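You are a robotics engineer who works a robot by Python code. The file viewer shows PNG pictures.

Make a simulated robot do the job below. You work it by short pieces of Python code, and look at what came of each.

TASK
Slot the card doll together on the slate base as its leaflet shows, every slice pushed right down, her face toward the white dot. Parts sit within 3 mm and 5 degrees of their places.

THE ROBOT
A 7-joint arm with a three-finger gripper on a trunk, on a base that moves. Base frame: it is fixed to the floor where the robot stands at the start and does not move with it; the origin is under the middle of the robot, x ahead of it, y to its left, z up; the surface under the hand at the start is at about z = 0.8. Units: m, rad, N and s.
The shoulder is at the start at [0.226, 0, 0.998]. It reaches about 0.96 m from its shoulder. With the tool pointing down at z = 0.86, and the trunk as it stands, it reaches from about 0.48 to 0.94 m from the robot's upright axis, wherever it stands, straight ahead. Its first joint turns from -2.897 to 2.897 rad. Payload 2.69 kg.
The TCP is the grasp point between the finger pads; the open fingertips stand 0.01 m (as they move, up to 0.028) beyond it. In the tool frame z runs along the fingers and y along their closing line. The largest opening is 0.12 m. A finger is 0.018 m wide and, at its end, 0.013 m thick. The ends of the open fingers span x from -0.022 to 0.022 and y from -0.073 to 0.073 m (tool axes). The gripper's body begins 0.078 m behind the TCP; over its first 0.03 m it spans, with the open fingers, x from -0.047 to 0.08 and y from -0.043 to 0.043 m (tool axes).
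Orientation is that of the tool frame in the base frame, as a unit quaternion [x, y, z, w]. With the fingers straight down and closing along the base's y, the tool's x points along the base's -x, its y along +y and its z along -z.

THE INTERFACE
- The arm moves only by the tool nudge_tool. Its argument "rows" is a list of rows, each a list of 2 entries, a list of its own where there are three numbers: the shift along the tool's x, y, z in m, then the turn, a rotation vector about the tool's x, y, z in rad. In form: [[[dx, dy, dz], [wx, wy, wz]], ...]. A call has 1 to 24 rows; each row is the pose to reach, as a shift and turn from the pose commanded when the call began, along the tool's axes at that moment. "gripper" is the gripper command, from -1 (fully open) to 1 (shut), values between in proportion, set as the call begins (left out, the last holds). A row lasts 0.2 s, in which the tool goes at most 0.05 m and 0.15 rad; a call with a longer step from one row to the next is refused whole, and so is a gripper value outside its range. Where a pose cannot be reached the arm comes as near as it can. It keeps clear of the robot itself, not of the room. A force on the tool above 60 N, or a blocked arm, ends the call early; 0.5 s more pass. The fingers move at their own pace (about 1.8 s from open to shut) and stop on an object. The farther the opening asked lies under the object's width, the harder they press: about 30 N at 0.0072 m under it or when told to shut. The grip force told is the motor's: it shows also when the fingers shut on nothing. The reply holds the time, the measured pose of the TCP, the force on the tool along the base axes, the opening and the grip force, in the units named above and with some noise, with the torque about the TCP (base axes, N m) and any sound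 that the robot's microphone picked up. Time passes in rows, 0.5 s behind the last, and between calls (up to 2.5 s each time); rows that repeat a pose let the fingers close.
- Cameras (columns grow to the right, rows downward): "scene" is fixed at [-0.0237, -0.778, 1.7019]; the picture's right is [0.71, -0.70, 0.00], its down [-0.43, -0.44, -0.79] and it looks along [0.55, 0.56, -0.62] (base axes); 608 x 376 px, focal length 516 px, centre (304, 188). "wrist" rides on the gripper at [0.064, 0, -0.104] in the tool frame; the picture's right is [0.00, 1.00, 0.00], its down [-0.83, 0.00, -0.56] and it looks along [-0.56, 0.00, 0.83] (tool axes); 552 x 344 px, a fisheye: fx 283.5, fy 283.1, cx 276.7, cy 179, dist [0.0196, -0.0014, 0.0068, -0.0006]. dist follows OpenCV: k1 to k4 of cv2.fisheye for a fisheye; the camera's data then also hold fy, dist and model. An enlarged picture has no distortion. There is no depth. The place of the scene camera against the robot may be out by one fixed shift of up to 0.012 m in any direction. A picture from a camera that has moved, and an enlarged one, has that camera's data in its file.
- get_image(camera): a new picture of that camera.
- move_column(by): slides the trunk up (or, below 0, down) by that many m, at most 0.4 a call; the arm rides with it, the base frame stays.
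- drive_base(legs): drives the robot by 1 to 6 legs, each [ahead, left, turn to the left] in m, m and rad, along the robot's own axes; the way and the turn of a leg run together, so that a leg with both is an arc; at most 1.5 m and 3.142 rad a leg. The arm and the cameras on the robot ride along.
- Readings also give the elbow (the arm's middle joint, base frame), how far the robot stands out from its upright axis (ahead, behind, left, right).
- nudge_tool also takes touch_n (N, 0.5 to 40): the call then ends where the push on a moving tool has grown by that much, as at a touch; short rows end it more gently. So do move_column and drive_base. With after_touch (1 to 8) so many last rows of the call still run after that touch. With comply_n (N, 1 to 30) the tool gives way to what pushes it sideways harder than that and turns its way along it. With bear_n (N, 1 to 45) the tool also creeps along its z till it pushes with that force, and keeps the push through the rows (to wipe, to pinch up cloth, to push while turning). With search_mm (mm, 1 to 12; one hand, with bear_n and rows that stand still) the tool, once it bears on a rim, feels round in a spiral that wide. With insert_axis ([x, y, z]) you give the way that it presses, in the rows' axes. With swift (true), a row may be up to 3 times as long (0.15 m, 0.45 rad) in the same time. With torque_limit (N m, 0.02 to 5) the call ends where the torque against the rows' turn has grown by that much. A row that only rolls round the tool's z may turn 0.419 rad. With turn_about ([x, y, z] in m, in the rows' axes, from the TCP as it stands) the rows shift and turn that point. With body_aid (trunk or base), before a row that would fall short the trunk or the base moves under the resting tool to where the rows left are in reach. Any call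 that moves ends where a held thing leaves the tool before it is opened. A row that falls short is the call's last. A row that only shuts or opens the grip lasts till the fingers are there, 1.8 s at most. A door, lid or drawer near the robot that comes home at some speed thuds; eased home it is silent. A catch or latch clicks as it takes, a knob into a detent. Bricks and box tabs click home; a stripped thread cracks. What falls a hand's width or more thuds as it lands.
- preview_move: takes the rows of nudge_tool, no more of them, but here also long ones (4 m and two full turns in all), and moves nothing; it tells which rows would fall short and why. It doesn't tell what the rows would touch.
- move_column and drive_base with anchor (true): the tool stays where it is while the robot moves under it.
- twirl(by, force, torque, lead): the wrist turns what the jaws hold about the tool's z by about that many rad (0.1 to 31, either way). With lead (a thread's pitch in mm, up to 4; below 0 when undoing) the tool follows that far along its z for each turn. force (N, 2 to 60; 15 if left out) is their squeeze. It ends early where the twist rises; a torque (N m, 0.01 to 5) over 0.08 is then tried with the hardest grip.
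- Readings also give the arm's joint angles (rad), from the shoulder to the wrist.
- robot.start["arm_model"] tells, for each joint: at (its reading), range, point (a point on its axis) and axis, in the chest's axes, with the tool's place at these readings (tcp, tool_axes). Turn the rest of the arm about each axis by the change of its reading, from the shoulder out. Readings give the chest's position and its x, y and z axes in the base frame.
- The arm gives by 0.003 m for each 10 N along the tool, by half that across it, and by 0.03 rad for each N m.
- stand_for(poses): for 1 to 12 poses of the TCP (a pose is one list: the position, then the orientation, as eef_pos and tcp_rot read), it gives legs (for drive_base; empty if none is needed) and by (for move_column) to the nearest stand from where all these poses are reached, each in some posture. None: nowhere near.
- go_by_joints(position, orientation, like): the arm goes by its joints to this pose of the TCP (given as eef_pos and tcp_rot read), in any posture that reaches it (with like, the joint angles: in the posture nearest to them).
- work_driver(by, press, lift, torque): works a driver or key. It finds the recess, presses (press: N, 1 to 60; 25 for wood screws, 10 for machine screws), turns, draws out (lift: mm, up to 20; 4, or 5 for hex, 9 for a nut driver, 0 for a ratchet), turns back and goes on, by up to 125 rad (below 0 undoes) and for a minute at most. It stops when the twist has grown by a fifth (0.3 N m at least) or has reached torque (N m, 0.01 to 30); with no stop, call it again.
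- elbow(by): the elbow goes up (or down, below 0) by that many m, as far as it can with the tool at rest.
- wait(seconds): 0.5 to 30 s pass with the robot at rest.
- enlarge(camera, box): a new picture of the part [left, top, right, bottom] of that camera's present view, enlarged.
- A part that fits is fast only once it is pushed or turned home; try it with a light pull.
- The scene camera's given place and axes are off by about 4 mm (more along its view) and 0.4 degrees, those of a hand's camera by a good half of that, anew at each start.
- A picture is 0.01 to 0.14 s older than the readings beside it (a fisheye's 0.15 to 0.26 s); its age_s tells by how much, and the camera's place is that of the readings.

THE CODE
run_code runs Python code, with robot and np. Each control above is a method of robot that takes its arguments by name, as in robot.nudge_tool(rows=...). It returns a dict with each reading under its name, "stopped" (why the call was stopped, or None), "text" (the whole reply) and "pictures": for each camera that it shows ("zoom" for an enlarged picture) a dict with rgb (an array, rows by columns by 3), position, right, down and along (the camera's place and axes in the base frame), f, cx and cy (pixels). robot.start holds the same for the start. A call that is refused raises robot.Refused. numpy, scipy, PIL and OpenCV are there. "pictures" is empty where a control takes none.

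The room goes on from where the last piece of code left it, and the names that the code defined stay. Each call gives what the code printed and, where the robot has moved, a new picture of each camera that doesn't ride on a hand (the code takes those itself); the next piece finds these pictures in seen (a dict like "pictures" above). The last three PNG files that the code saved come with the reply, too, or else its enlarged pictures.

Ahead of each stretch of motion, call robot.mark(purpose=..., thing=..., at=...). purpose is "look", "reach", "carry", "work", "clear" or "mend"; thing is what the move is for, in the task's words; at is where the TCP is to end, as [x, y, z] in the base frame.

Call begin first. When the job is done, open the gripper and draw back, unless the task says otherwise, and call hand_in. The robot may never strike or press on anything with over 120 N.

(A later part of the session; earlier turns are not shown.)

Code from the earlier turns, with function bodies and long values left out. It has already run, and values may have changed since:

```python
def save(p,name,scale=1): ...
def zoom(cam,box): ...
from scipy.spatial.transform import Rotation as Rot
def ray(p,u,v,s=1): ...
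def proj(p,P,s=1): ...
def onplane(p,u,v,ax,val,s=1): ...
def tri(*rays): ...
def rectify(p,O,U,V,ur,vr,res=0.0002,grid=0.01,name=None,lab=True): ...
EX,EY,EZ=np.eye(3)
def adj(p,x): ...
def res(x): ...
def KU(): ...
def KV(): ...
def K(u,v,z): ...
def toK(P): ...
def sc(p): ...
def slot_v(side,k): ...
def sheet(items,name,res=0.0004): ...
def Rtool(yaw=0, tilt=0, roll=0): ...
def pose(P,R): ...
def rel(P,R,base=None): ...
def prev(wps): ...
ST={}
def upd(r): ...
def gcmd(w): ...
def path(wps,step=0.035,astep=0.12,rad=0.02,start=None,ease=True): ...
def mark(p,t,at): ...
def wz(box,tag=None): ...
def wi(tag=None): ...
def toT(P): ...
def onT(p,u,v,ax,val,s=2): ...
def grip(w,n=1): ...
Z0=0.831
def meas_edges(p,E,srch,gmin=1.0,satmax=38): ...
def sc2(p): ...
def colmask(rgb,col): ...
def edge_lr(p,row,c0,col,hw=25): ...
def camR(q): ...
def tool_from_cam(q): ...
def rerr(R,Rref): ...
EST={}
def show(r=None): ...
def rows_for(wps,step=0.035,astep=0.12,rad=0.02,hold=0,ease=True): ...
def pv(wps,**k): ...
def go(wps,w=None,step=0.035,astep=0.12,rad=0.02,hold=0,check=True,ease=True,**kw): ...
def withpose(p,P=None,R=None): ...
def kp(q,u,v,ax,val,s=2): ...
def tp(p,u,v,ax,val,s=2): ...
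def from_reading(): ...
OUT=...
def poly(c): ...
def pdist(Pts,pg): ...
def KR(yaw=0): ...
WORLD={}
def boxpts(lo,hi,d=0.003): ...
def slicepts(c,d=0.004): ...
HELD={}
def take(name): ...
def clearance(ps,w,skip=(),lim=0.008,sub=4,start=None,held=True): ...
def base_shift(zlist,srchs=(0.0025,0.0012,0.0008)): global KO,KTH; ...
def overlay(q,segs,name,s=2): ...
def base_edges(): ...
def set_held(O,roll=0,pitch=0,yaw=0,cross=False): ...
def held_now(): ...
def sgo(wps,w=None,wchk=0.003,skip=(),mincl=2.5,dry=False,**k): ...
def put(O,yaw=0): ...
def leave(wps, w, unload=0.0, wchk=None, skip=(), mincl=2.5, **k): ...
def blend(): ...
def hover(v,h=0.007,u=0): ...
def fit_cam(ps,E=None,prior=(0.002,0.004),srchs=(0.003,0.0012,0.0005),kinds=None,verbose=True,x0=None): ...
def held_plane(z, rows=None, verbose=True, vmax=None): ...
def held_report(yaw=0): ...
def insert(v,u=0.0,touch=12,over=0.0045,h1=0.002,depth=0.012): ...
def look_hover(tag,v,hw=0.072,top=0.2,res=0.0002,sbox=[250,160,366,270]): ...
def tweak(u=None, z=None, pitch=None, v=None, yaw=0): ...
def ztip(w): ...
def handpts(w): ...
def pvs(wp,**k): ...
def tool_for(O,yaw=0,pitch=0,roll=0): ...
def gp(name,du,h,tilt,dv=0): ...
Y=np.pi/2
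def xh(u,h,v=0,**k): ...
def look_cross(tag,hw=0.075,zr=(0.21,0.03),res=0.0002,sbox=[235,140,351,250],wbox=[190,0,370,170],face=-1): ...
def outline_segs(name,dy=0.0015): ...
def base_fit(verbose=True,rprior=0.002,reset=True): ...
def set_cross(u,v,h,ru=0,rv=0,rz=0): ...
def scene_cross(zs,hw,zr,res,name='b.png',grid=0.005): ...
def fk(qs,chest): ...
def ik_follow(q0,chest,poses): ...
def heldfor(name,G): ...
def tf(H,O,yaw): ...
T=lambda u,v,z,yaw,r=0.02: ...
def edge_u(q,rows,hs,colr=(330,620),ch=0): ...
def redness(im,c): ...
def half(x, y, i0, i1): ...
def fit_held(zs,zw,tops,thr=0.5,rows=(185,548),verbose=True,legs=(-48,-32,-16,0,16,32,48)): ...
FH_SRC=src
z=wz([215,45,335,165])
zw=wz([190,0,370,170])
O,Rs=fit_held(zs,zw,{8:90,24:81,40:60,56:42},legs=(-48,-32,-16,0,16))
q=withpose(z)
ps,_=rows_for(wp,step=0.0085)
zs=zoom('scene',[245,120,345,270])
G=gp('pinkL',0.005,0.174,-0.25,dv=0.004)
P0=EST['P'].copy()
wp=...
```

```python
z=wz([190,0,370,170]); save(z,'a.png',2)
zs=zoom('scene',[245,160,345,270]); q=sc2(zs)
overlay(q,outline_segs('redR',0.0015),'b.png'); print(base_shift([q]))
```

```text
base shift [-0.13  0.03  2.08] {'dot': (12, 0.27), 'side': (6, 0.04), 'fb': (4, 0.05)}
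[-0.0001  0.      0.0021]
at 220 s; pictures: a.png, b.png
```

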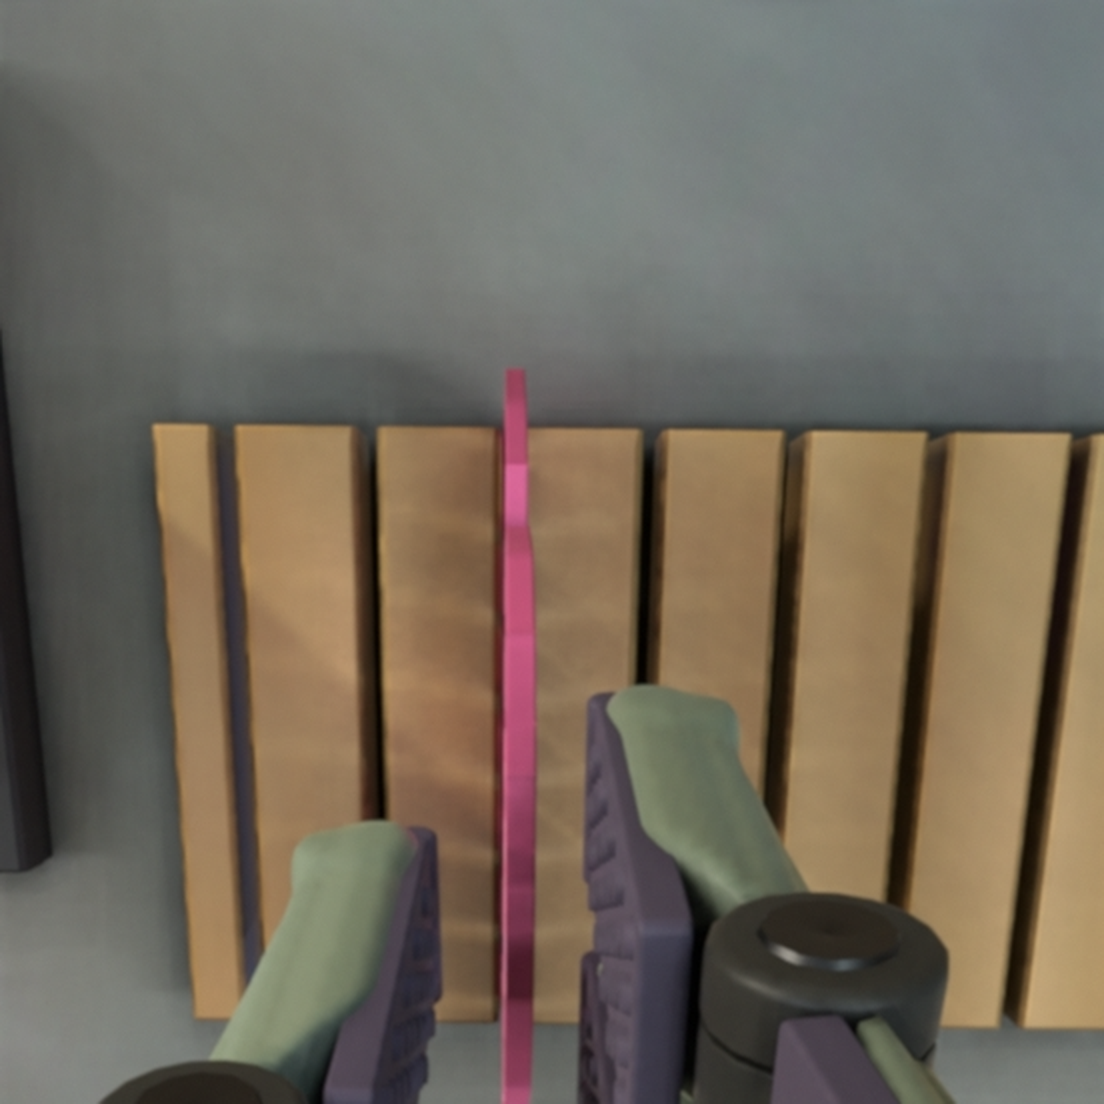

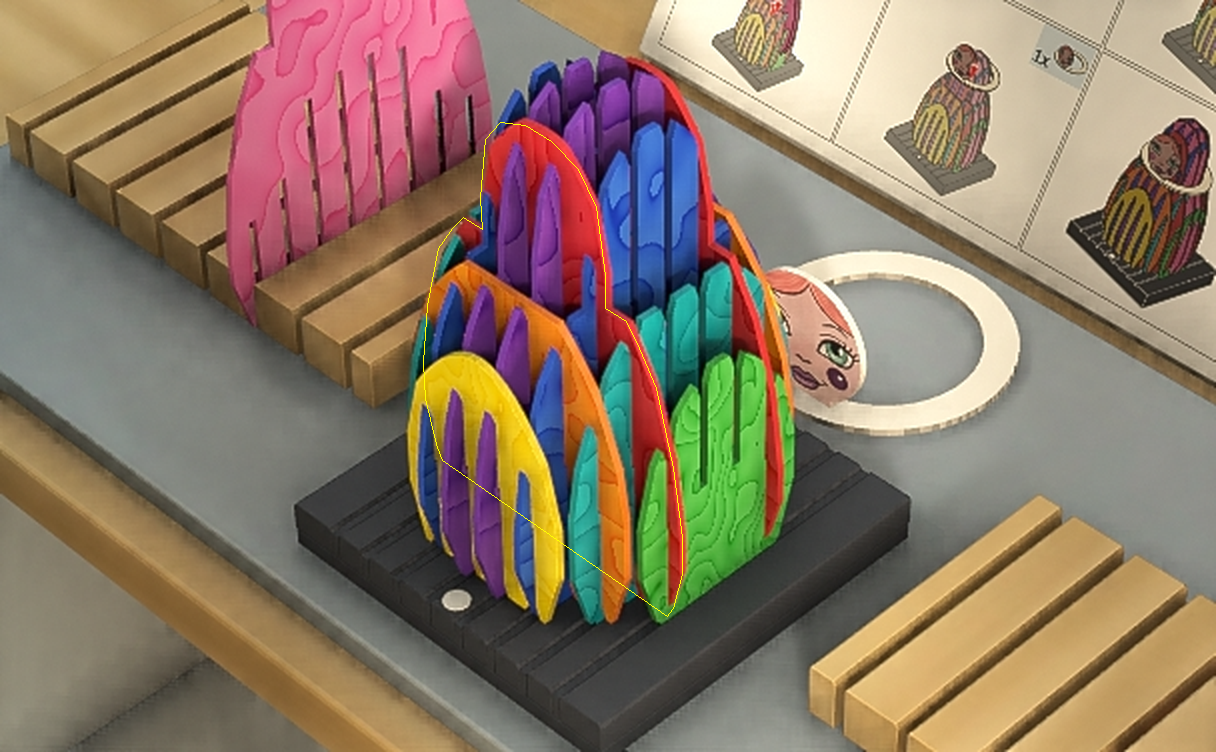

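```python
print('cmd',(toK(EST['P'])*1000).round(1))
blend(); print('blend',(toK(EST['P'])*1000).round(1),rerr(EST['R'],G[1]))
q=withpose(z)
print('rack front',kp(q,180,424,2,0.833),kp(q,1000,433,2,0.833),'back',kp(q,215,1017,2,0.833),kp(q,950,1027,2,0.833))
print('slot edge -v',kp(q,496,427,2,0.833),kp(q,495,1021,2,0.833))
print('top',kp(q,520,870,2,0.999),'wide front',kp(q,516,370,2,0.811+0.073),'shoulder front',kp(q,516,464,2,0.811+0.122),'head',kp(q,518,635,2,0.811+0.172))
```

```text
cmd [  61.4  186.5 1031.6]
blend [  60.8  186.4 1031.1] [-5.8  0.4  3.3]
rack front [ -9.5 119.  833. ] [ -9.2 279.6 833. ] back [110.4 118.3 833. ] [111.2 282.3 833. ]
slot edge -v [ -9.4 180.9 833. ] [110.8 180.8 833. ]
top [ 49.4 187.5 999. ] wide front [-12.3 185.4 884. ] shoulder front [  5.9 186.1 933. ] head [ 27. 187. 983.]
at 220 s; pictures: none, as the robot has not moved
```

```python
WORLD['pinkL']=('pink',K(0.0506,0.184,0.811),WORLD['pinkL'][2])
G=gp('pinkL',0.005,0.174,-0.25,dv=0.0003)
r=go([G],step=0.012,touch_n=5)
r=grip(0.0,n=1)
take('pinkL'); HELD['o'][1]=0
k=held_now()
wp=[T(k[0],k[1],0.875,0,0.008),T(0.05,0.18,0.94,0.75,0.03),T(0.04,0.155,1.005,1.4,0.03),T(0.025,0.085,1.04,Y,0.03),T(0.009,0.0,Z0+0.201,Y)]
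ps,_=rows_for(wp,step=0.035,astep=0.125); print(len(ps)); print(clearance(ps,0.003,skip=(('held','rackL'),('held','mat')),lim=0.025))
print(pvs(wp,step=0.035,astep=0.125))
z=wz([190,0,370,170]); save(z,'a.png',2)
```

```text
t 221.5 K [  62.5  184.5 1008.4] F [-0.1, 0.3, 0.8] T [0.0, 0.04, -0.02] w 0.0141 gf 0.0  []
   err [ 0.6  0.2 -1.2] [-0.3 -5.5 -1.1] rows 3 q [-1.047, 1.953, 1.381, 1.62, 1.019, 1.922, 2.447] elb [0.4213, 0.2727, 1.1673] ch [0.1265, -0.0004, 1.0276]
t 222.2 K [  62.3  184.4 1008.5] F [0.4, 0.9, -0.1] T [0.0, 0.0, -0.01] w 0.0032 gf 27.3  ['mean force: [-0.19, -0.25, 0.02]']
19
{('held', 'purpleL'): (13.1, 19.0), ('held', 'purpleR'): (13.1, 19.0), ('held', 'blueR'): (23.0, 19.0), ('held', 'blueL'): (23.0, 19.0)}
('ok', 19)
at 222 s; pictures: scene, a.png
```

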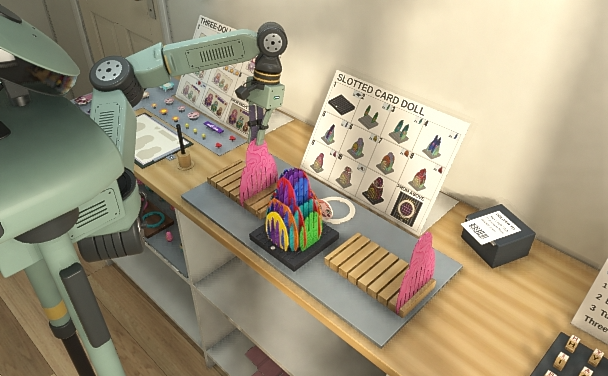

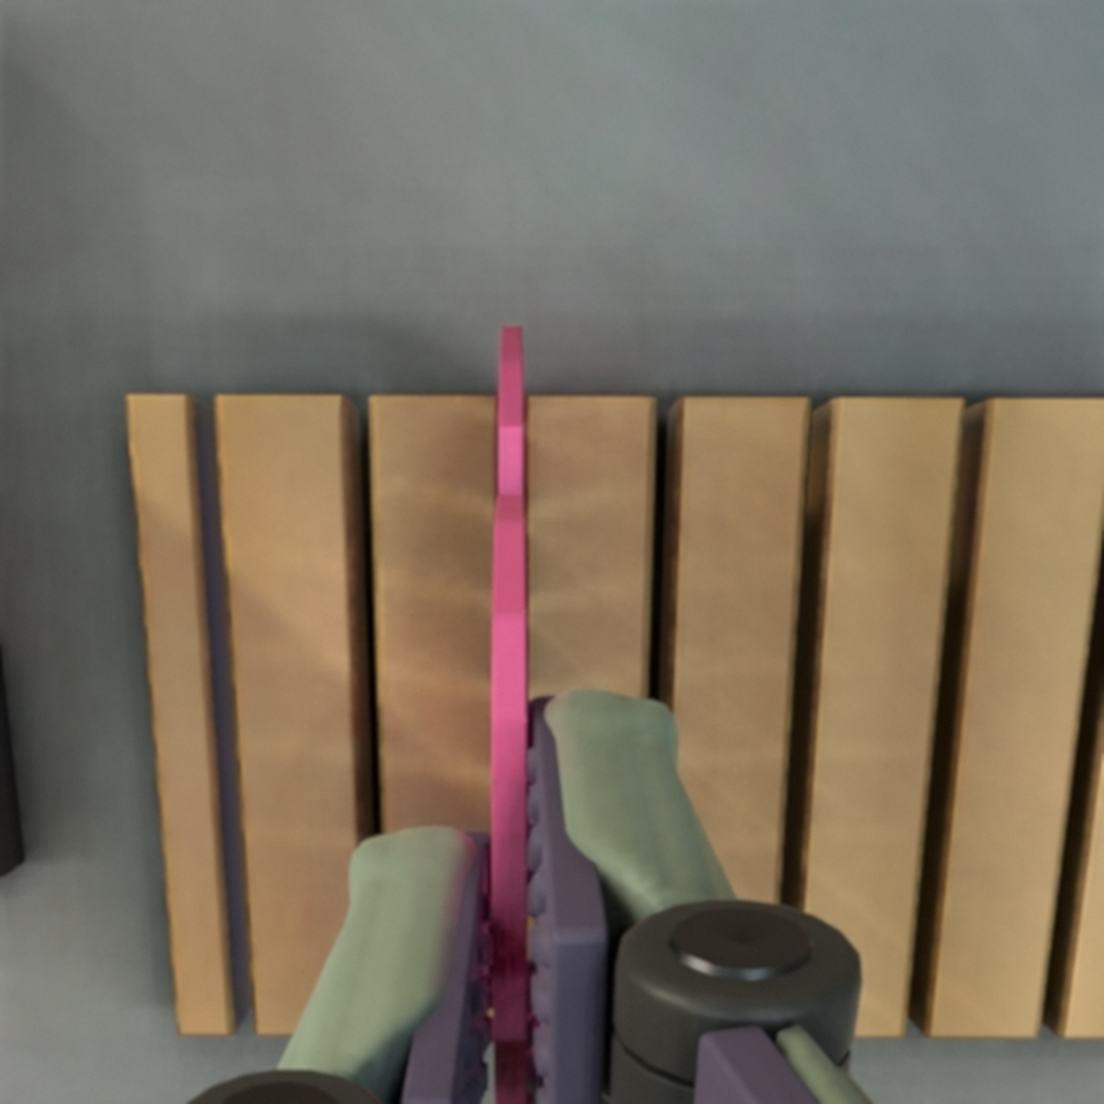

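```python
mark('carry','left pink slice',tool_for(K(0.008,0,Z0+0.018),Y)[0])
r=go(wp,step=0.035,astep=0.125,hold=3)
```

```text
t 226.7 K [  10.1    9.2 1228.2] F [-0.5, 0.6, -0.9] T [0.02, 0.01, -0.02] w 0.0032 gf 27.7  ['mean force: [0.42, -0.54, -0.44]']
   err [ 1.2 -2.  -2.4] [ 7.6 -2.5 -1.5] rows 22 q [-0.852, 2.162, 0.948, 1.468, 0.796, 1.929, 0.487] elb [0.4366, 0.2002, 1.2457] ch [0.1264, 0.0003, 1.0267]
at 227 s; pictures: scene
```

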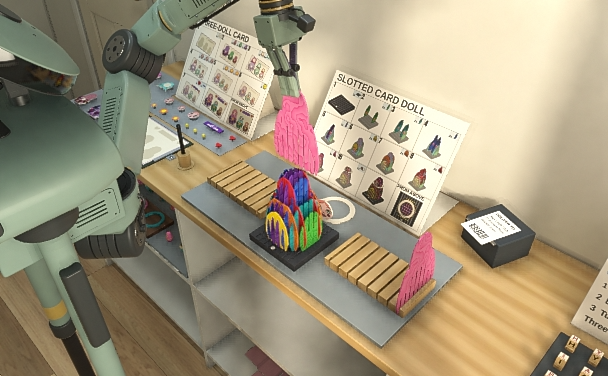

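```python
print('cmd',(toK(EST['P'])*1000).round(1)); Ecmd=dict(EST)
P,R=base_fit(rprior=0.004); EST['P'],EST['R']=P,R
P,R=base_fit(reset=False,rprior=0.003); print('vis',(toK(P)*1000).round(1),rerr(R,Ecmd['R']))
EST['P'],EST['R']=P,R
held_report(Y)
zz=wz([205,45,345,165]); qq=withpose(zz)
overlay(qq,base_edges()+outline_segs('orangeR',0)+outline_segs('redL',0)+outline_segs('redR',0)+outline_segs('orangeL',0),'a.png')
zs=zoom('scene',[262,100,335,185]); scene_cross(zs,0.075,(0.395,0.17),0.00018)
```

```text
cmd [   9.    11.3 1230.6]
fit [-0.   0.5 -2.6  1.9  0.2  1.7] {'ch': (10, 0.0, 0.01), 'dot': (1, 0.06, 0.06), 'fb': (21, -0.04, 0.04), 'side': (16, 0.04, 0.05)}
fit [ 0.1 -0.2 -0.1  0.5  0.2  0.3] {'ch': (10, 0.01, 0.02), 'dot': (1, 0.1, 0.1), 'fb': (21, -0.02, 0.02), 'side': (16, 0.03, 0.05)}
vis [   9.    11.8 1228. ] [ 8.4 -3.4  0.4]
held bottom [   9.67    2.17 1029.34] rot(u,v,z) [ 8.4 -3.4  0.4]
at 227 s; pictures: a.png, b.png
```

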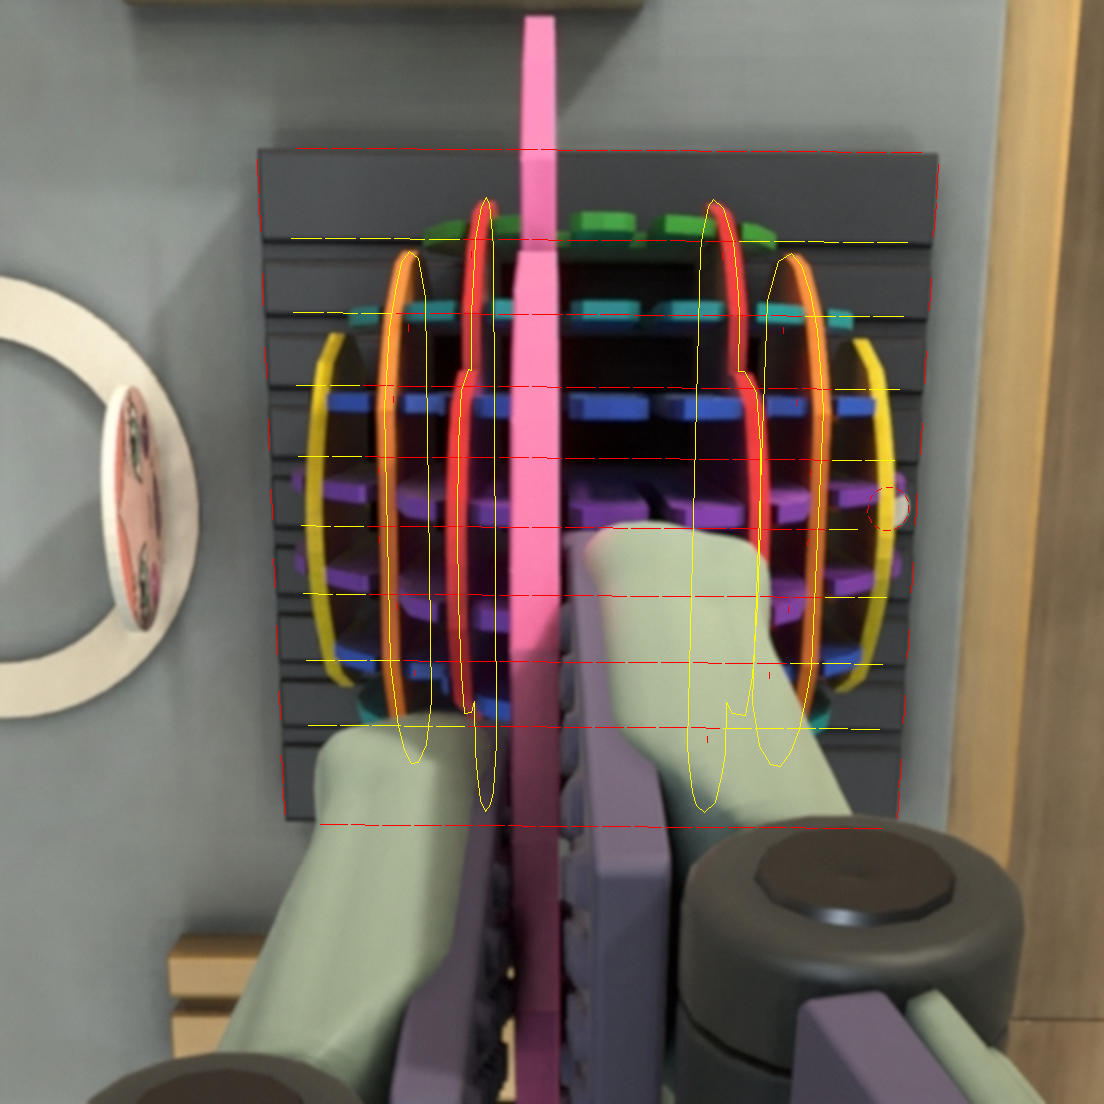

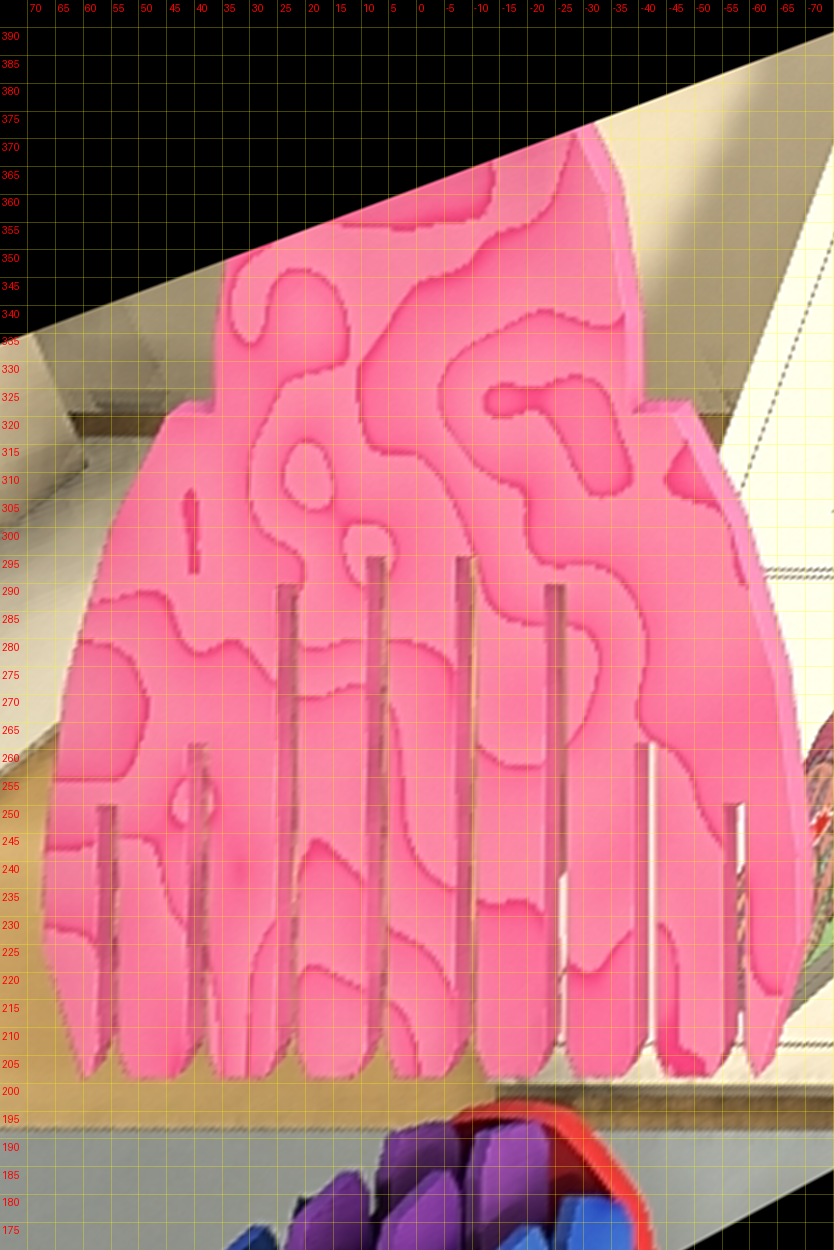

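```python
OUT['pink']=[[60,0],[67.8,24],[67.8,45],[64.5,71],[55.5,101],[45.5,120],[37,120.5],[37,134],[33.5,160],[28,172],[19,183],[6,188]]
src=FH_SRC
a=src.index("                    face=np.median"); b=src.index("        rd=redness(im,c)")
src=src[:a]+"""                    g=gaussian_filter1d(pr[:,0]+0.5*pr[:,2],3,order=1); g[:5]=0; g[abs(x-v0-1.9)>3.6]=0
                    i=int(np.argmin(g))
                    if g[i]<-2.0 and 0<i<len(g)-1:
                        e1=x[i]-0.1*0.5*(g[i-1]-g[i+1])/(g[i-1]-2*g[i]+g[i+1])
                        Pm=Of+Rs[:,0]*(e1-1.95)/1e3+Rs[:,2]*(h0+6)*1e-3; obs.append(('s',v0,Pm))
"""+src[b:]
src=src.replace("def fit_held","def fit_pink")
src=src.replace("e=half(h,pr,5,len(h)-6)","pb=np.median(imf[m][:,w],axis=1); gg=np.linalg.norm(gaussian_filter1d(pb,3,order=1,axis=0),axis=1); gg[:15]=0; gg[-15:]=0; e=h[np.argmax(gg)]").replace("if np.isfinite(e) and pr[5]-pr[-6]>0.15:","if True:")
exec(src); FP_SRC=src
zw=wz([190,0,370,170])
O,Rs=fit_pink(zs,zw,{8:94,24:89,40:60,56:49},thr=0.25,rows=(170,548))
rectify(sc2(zs),O+0.0015*Rs[:,1],Rs[:,0],Rs[:,2],(0.072,-0.072),(0.13,-0.03),res=0.00014,name='b.png',grid=0.008)
save(zw,'a.png',2)
print('blue',kp(qq,610,406,2,Z0+0.178),'purpleR',kp(qq,610,515,2,Z0+0.188),kp(qq,712,515,2,Z0+0.186),'teal',kp(qq,606,309,2,Z0+0.120),'reds',kp(qq,455,540,2,Z0+0.178),kp(qq,762,500,2,Z0+0.177))
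```

```text
bottom [ 10.14  -0.35 200.83] rot [ 6.8 -8.   6.7] {'s': (34, 0.61), 'b': (7, 1.54), 'w': (31, 0.36)} sd [0.15 0.18 0.24 2.08 0.89 0.95]
bottom [ 10.04  -0.48 200.96] rot [ 6.4 -7.5  6.8] {'s': (34, 1.03), 'b': (7, 0.65), 'w': (34, 0.41)} sd [0.19 0.29 0.28 2.79 1.1  1.33]
[[9.6, -56.7, 301.0], [9.5, -49.4, 315.3], [9.4, -43.5, 320.7], [9.1, -36.3, 349.9], [8.6, -6.7, 388.8], [8.8, -1.6, 388.8], [8.6, 4.7, 388.7], [8.5, 10.8, 386.4], [8.5, 16.0, 384.5]]
blue [   0.1  -23.8 1009. ] purpleR [   0.1   -8.1 1019. ] [ -15.7   -8.1 1017. ] teal [ -0.1 -40.  951. ] reds [  24.5   -3.6 1009. ] [ -24.1  -10.  1008. ]
at 227 s; pictures: b.png, a.png
```

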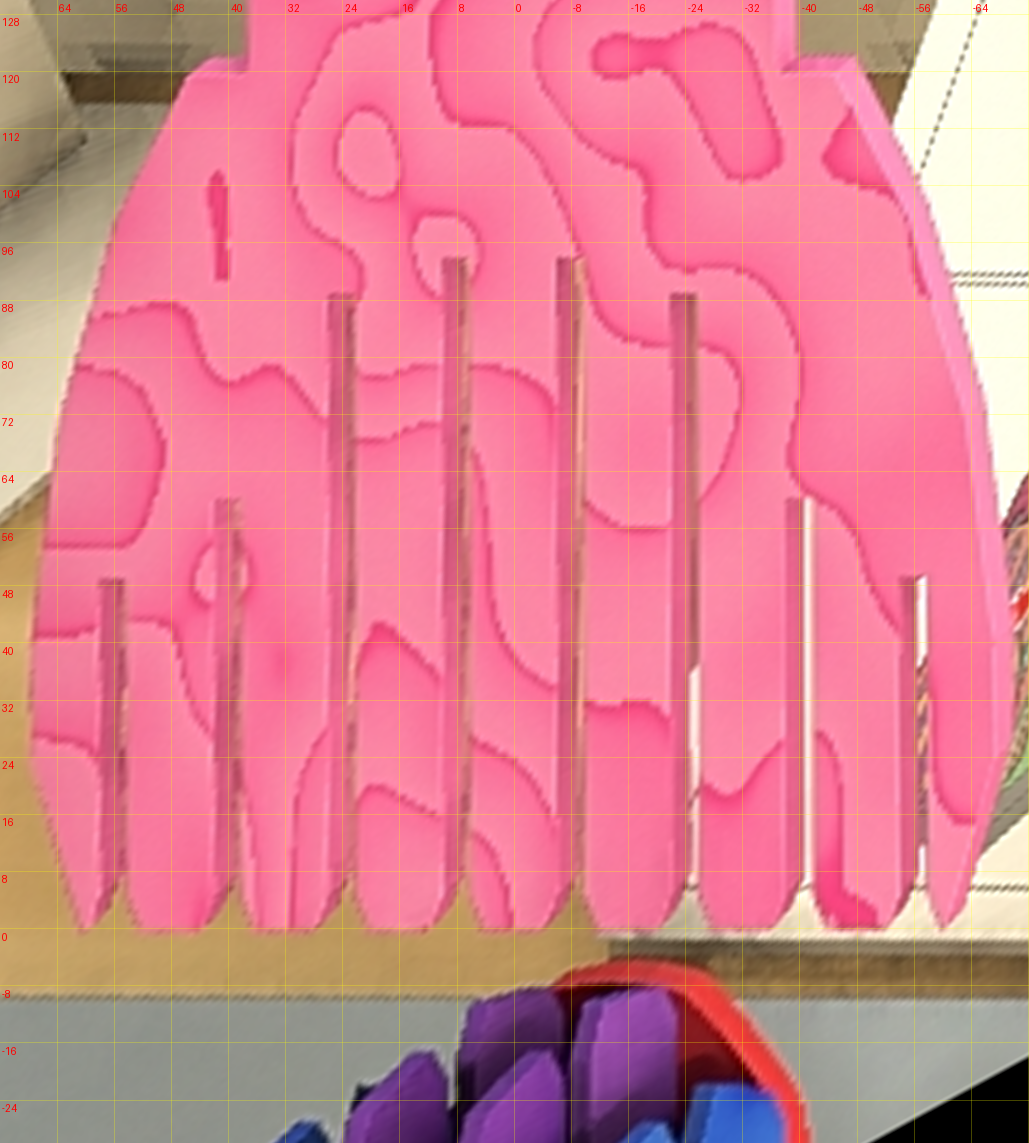

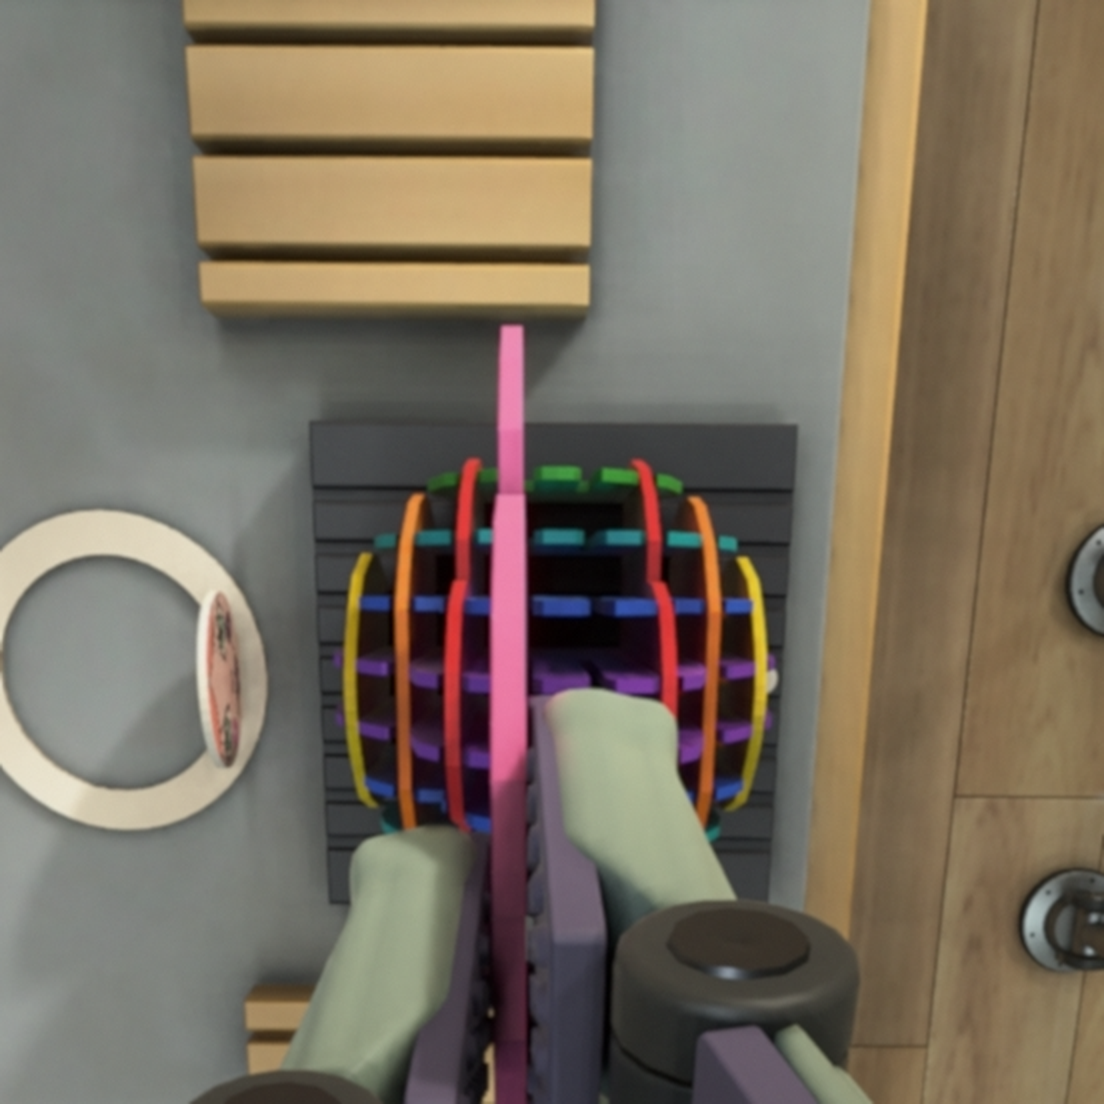

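```python
q=withpose(zw)
for row,h,vv in((325,0.071,-64.5),(325,0.101,-55.5),(425,0.120,-45.5),(494,0.160,-33.5),(612,0.172,-28)):
    p=kp(q,511,row,2,Z0+0.201+h-0.0003); print(row,h,p,'centre v',round(p[1]-vv+0.0064*h*1000,1))
```

```text
325 0.071 [  10.1  -63.1 1102.7] centre v 1.9
325 0.101 [   9.7  -58.4 1132.7] centre v -2.3
425 0.12 [   9.4  -44.8 1151.7] centre v 1.5
494 0.16 [   8.9  -34.8 1191.7] centre v -0.3
612 0.172 [   8.7  -24.2 1203.7] centre v 4.9
at 227 s; pictures: none, as the robot has not moved
```

```python
set_cross(0.0102,0.0006,0.2005,ru=0.007,rv=-0.007,rz=0.006)
wp=[xh(0.0083,0.194,0.0)+(0.002,),xh(0.0082,0.175,0.0)+(0.002,),xh(0.0081,0.0185,0.0)]
ps,_=rows_for(wp,step=0.0095); print(len(ps),clearance(ps,0.003,held=False))
r=go(wp,step=0.0095,touch_n=3.5,hold=2)
held_report(Y)
save(wz([190,0,370,170]),'a.png',2)
zs=zoom('scene',[245,120,345,270]); save(zs,'b.png',2)
```

```text
21 {('finger', 'purpleL'): (1.6, 21.0), ('finger', 'purpleR'): (5.6, 21.0), ('finger', 'blueL'): (7.3, 21.0)}
t 234.6 K [   7.9   10.3 1048.4] F [1.1, 0.1, 1.2] T [0.08, -0.06, -0.01] w 0.0032 gf 27.3  ['mean force: [0.99, 0.58, 0.69]']
   err [-0.5 -2.3  2.4] [ 0.4  1.8 -1.2] rows 23 q [-0.976, 1.899, 1.103, 1.943, 0.963, 1.632, 0.424] elb [0.4401, 0.2607, 1.1577] ch [0.1264, -0.0005, 1.0271]
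held bottom [  8.1  -0.  849.5] rot(u,v,z) [ 0. -0.  0.]
at 235 s; pictures: scene, a.png, b.png
```

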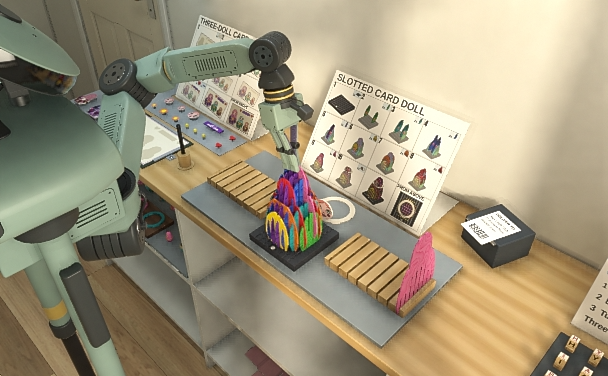

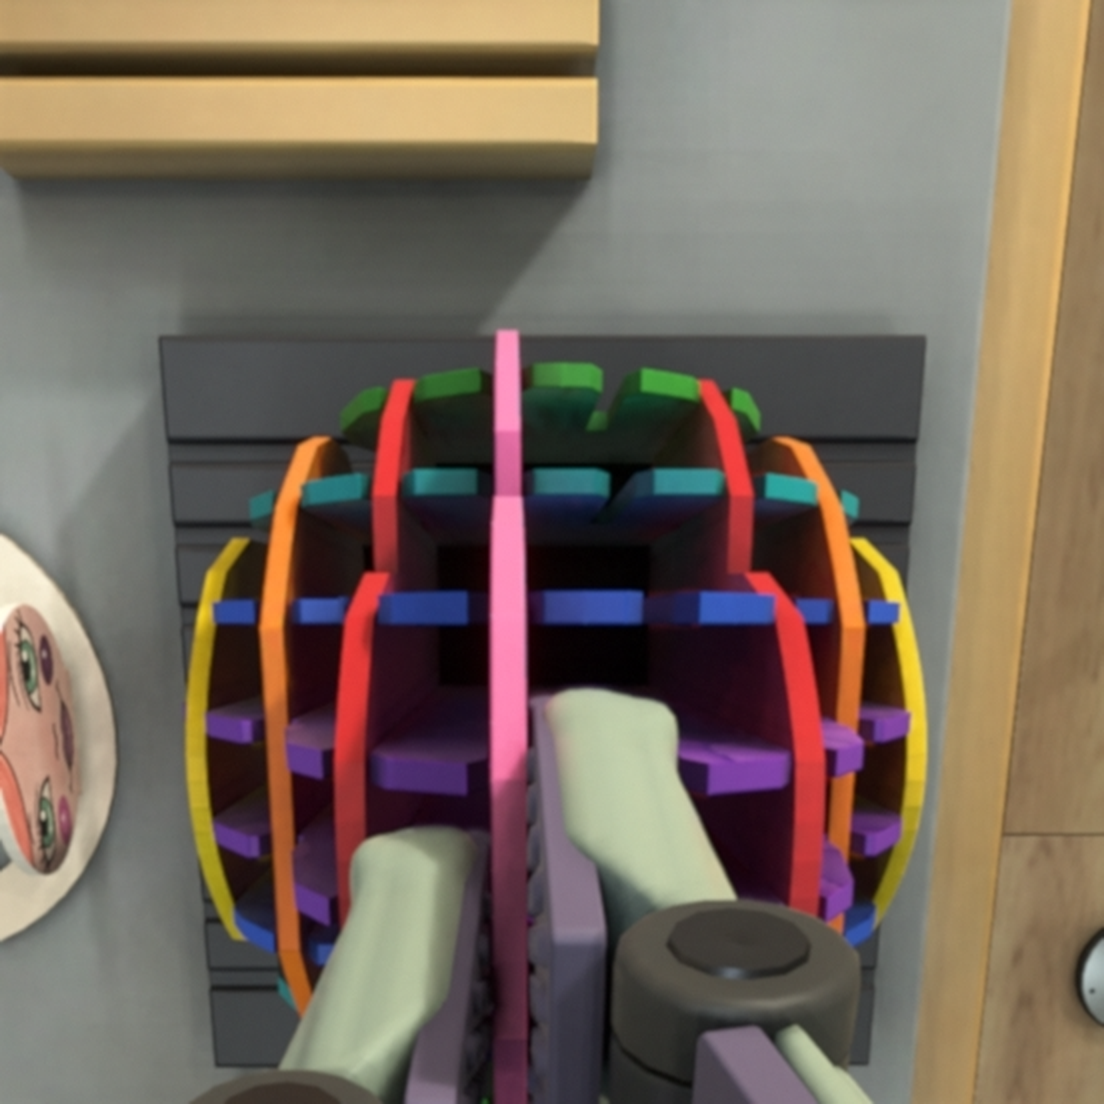

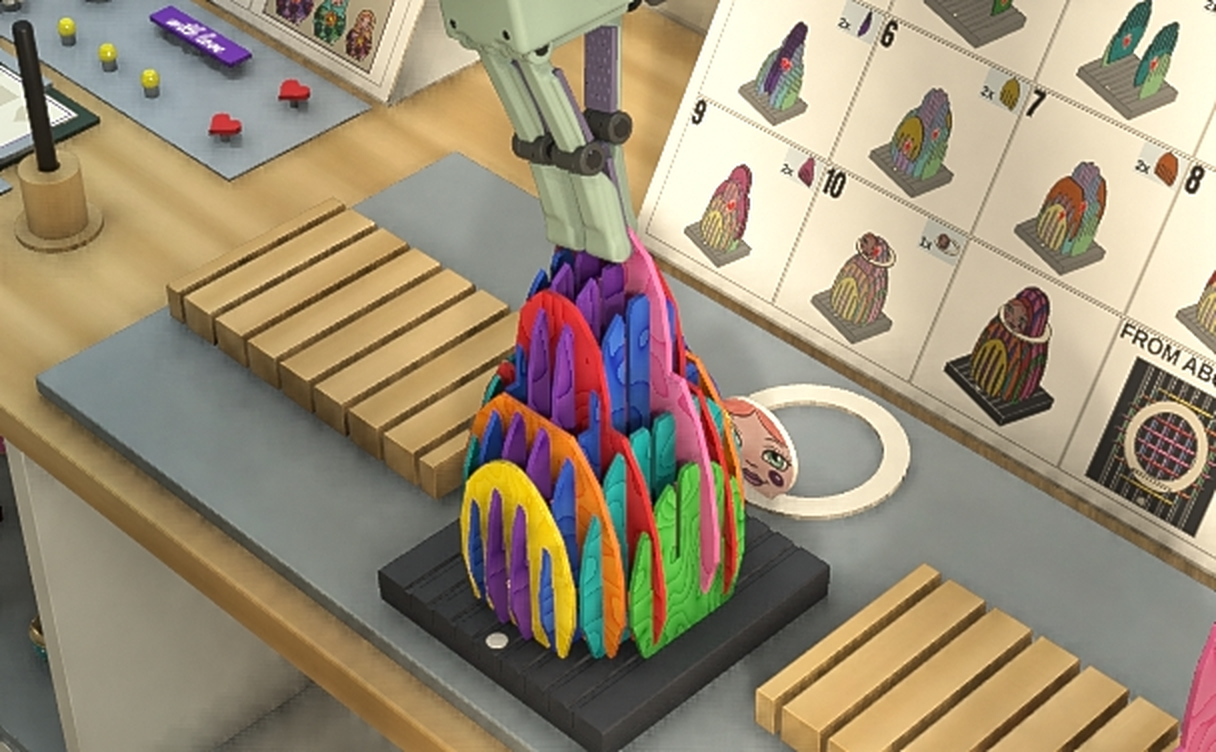

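```python
put(K(0.008,0,Z0),Y)
G=gp('pinkR',0.005,0.174,-0.25,dv=0.005)
P0=EST['P'].copy()
wp=[(P0+0.024*EZ,EST['R'],0.012),(K(0.03,-0.13,1.08),Rtool(0.8,-0.25),0.03),(K(0.058,-0.30,1.06),Rtool(0.06,-0.25),0.02),(G[0]+0.022*EZ,G[1])]
mark('reach','right pink slice',G[0])
r=leave(wp,0.014,step=0.04,astep=0.135,hold=3,mincl=1.0)
```

```text
clear {('finger', 'purpleL'): (4.0, 0.2), ('finger', 'purpleR'): (7.8, 0.2), ('finger', 'pinkL'): (7.2, 0.2), ('finger', 'pinkR'): (6.1, 14.0)} rows 19
t 238.8 K [  63.1 -317.9 1033.4] F [0.4, -0.5, -0.4] T [-0.03, 0.0, -0.03] w 0.0141 gf 0.1  ['mean force: [0.06, -0.03, -0.45]']
   err [ 2.2 -3.4  1.8] [-6.2  2.7 -0.3] q [0.291, 1.876, 1.414, 0.75, 1.22, 1.998, 1.951] elb [0.5401, -0.1277, 1.1418]
at 239 s; pictures: scene
```

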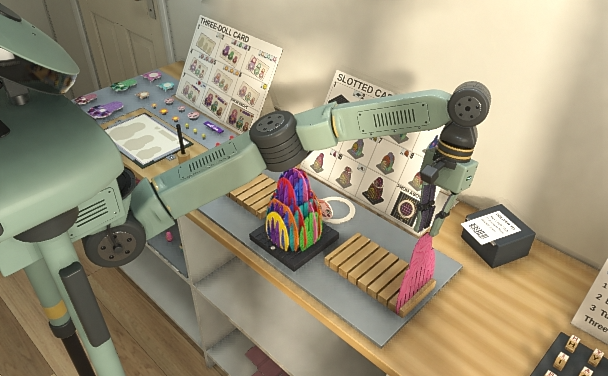

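```python
z=wz([190,0,370,170]); save(z,'a.png',2)
zs=zoom('scene',[245,160,345,270]); q=sc2(zs)
overlay(q,outline_segs('pinkL',0.0015),'b.png'); print(base_shift([q]))
```

```text
base shift [-0.13  0.01  1.99] {'dot': (12, 0.28), 'side': (6, 0.06), 'fb': (4, 0.04)}
[-0.0001  0.      0.002 ]
at 239 s; pictures: a.png, b.png
```

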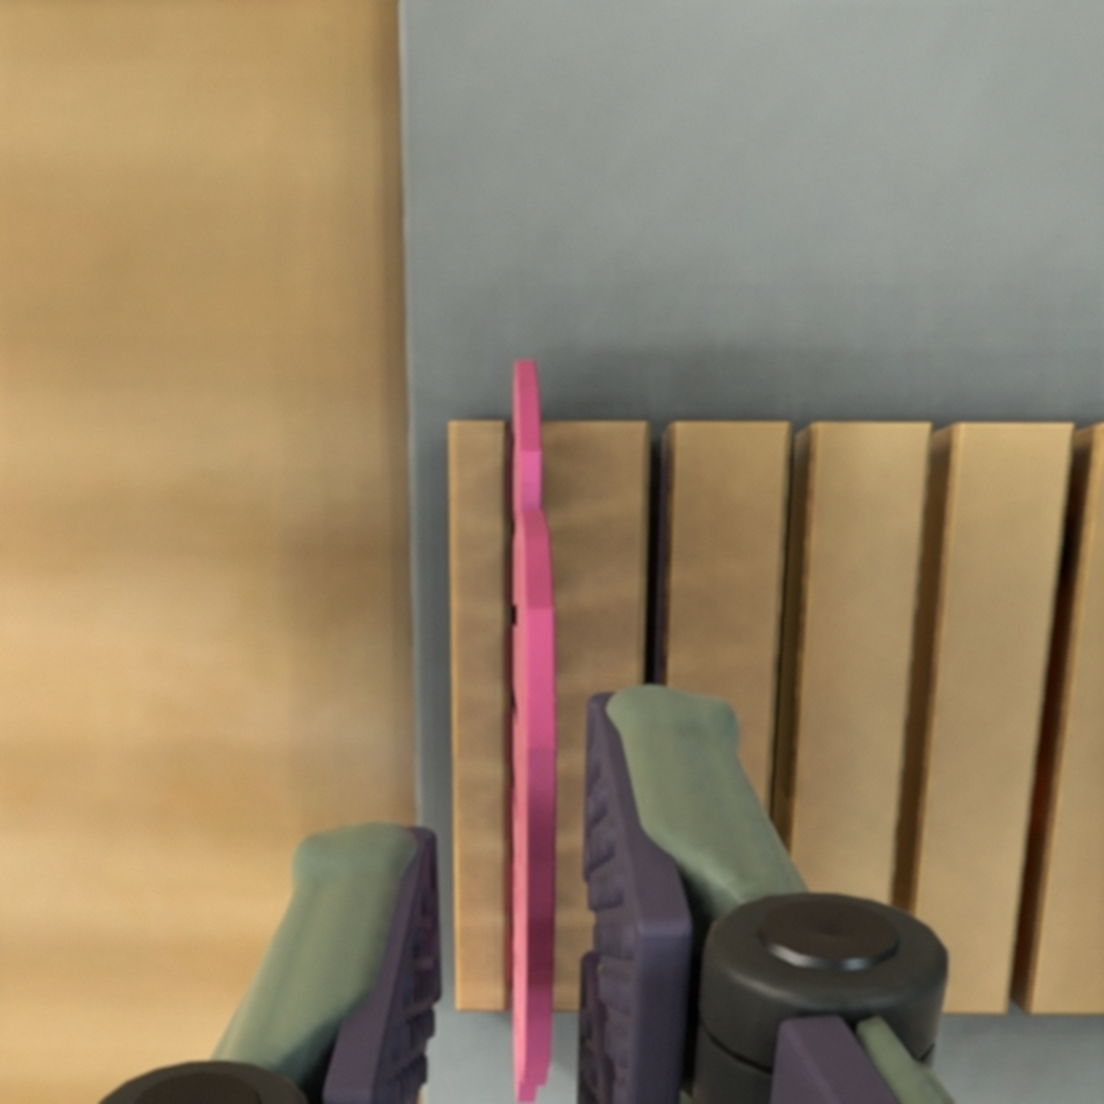

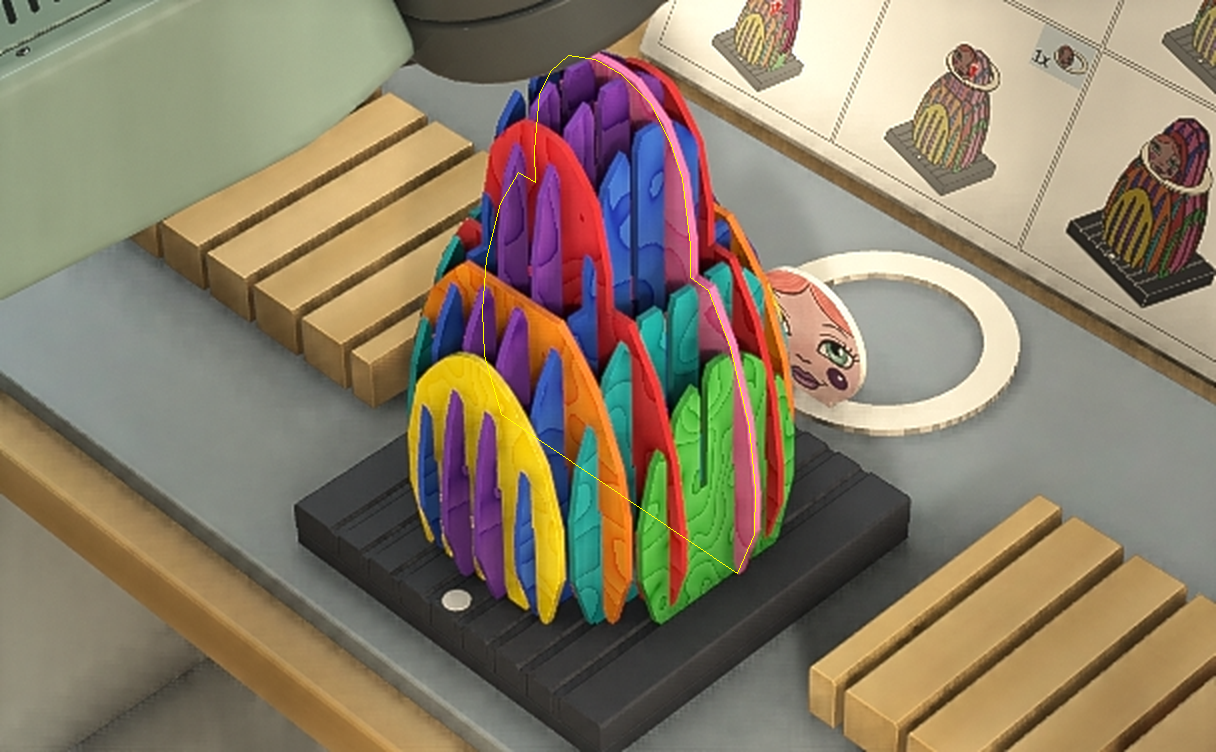

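```python
print('cmd',(toK(EST['P'])*1000).round(1))
blend(); print('blend',(toK(EST['P'])*1000).round(1),rerr(EST['R'],G[1]))
q=withpose(z)
print('rack front',kp(q,470,421,2,0.833),kp(q,1000,423,2,0.833),'back',kp(q,480,1009,2,0.833),kp(q,960,1012,2,0.833))
print('slot edge -v',kp(q,504,421,2,0.833),kp(q,504,1009,2,0.833))
print('top',kp(q,542,870,2,0.999),'wide front',kp(q,525,360,2,0.811+0.071),'shoulder front',kp(q,531,451,2,0.811+0.120),'head',kp(q,539,607,2,0.811+0.160))
```

```text
cmd [  60.9 -314.5 1031.6]
blend [  61.8 -315.9 1032.3] [-5.   1.6 -0.5]
rack front [  -9.9 -326.2  833. ] [ -10.1 -222.2  833. ] back [ 109. -325.  833.] [ 109.1 -217.8  833. ]
slot edge -v [ -10.  -319.5  833. ] [ 109.  -319.6  833. ]
top [  50.5 -312.5  999. ] wide front [ -13.5 -315.1  882. ] shoulder front [   4.8 -314.   931. ] head [  25.  -312.9  971. ]
at 239 s; pictures: none, as the robot has not moved
```

```python
WORLD['pinkR']=('pink',K(0.0496,-0.3165,0.811),WORLD['pinkR'][2])
G=gp('pinkR',0.005,0.174,-0.25,dv=0.0005)
r=go([G],step=0.012,touch_n=5)
r=grip(0.0,n=1)
take('pinkR'); HELD['o'][1]=0
k=held_now()
wp=[T(k[0],k[1],0.875,0,0.008),T(0.04,-0.28,0.945,0.6,0.03),T(0.02,-0.19,1.015,1.2,0.03),T(0.0,-0.08,1.045,Y,0.03),T(-0.008,0.0,Z0+0.201,Y)]
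ps,_=rows_for(wp,step=0.035,astep=0.125); print(len(ps)); print(clearance(ps,0.003,skip=(('held','rackR'),('held','mat')),lim=0.025))
print(pvs(wp,step=0.035,astep=0.125))
z=wz([190,0,370,170]); save(z,'a.png',2)
```

```text
t 240.2 K [  60.3 -317.1 1011. ] F [-0.1, -0.1, 0.2] T [0.03, 0.01, -0.01] w 0.0141 gf 0.1  []
   err [-0.6 -1.1  1.4] [-0.  -3.3  0.9] rows 3 q [0.255, 1.843, 1.417, 0.834, 1.223, 1.96, 1.918] elb [0.5508, -0.1204, 1.1291] ch [0.126, -0.0012, 1.0287]
t 241.2 K [  60.4 -317.1 1011. ] F [-0.2, 0.2, -0.5] T [-0.02, -0.01, -0.02] w 0.003 gf 27.4  ['mean force: [-0.1, 0.29, 0.13]']
19
{('held', 'purpleR'): (13.0, 19.0), ('held', 'pinkL'): (18.4, 19.0), ('held', 'purpleL'): (13.0, 19.0), ('held', 'blueR'): (23.0, 19.0), ('held', 'blueL'): (23.0, 19.0)}
('ok', 19)
at 241 s; pictures: scene, a.png
```

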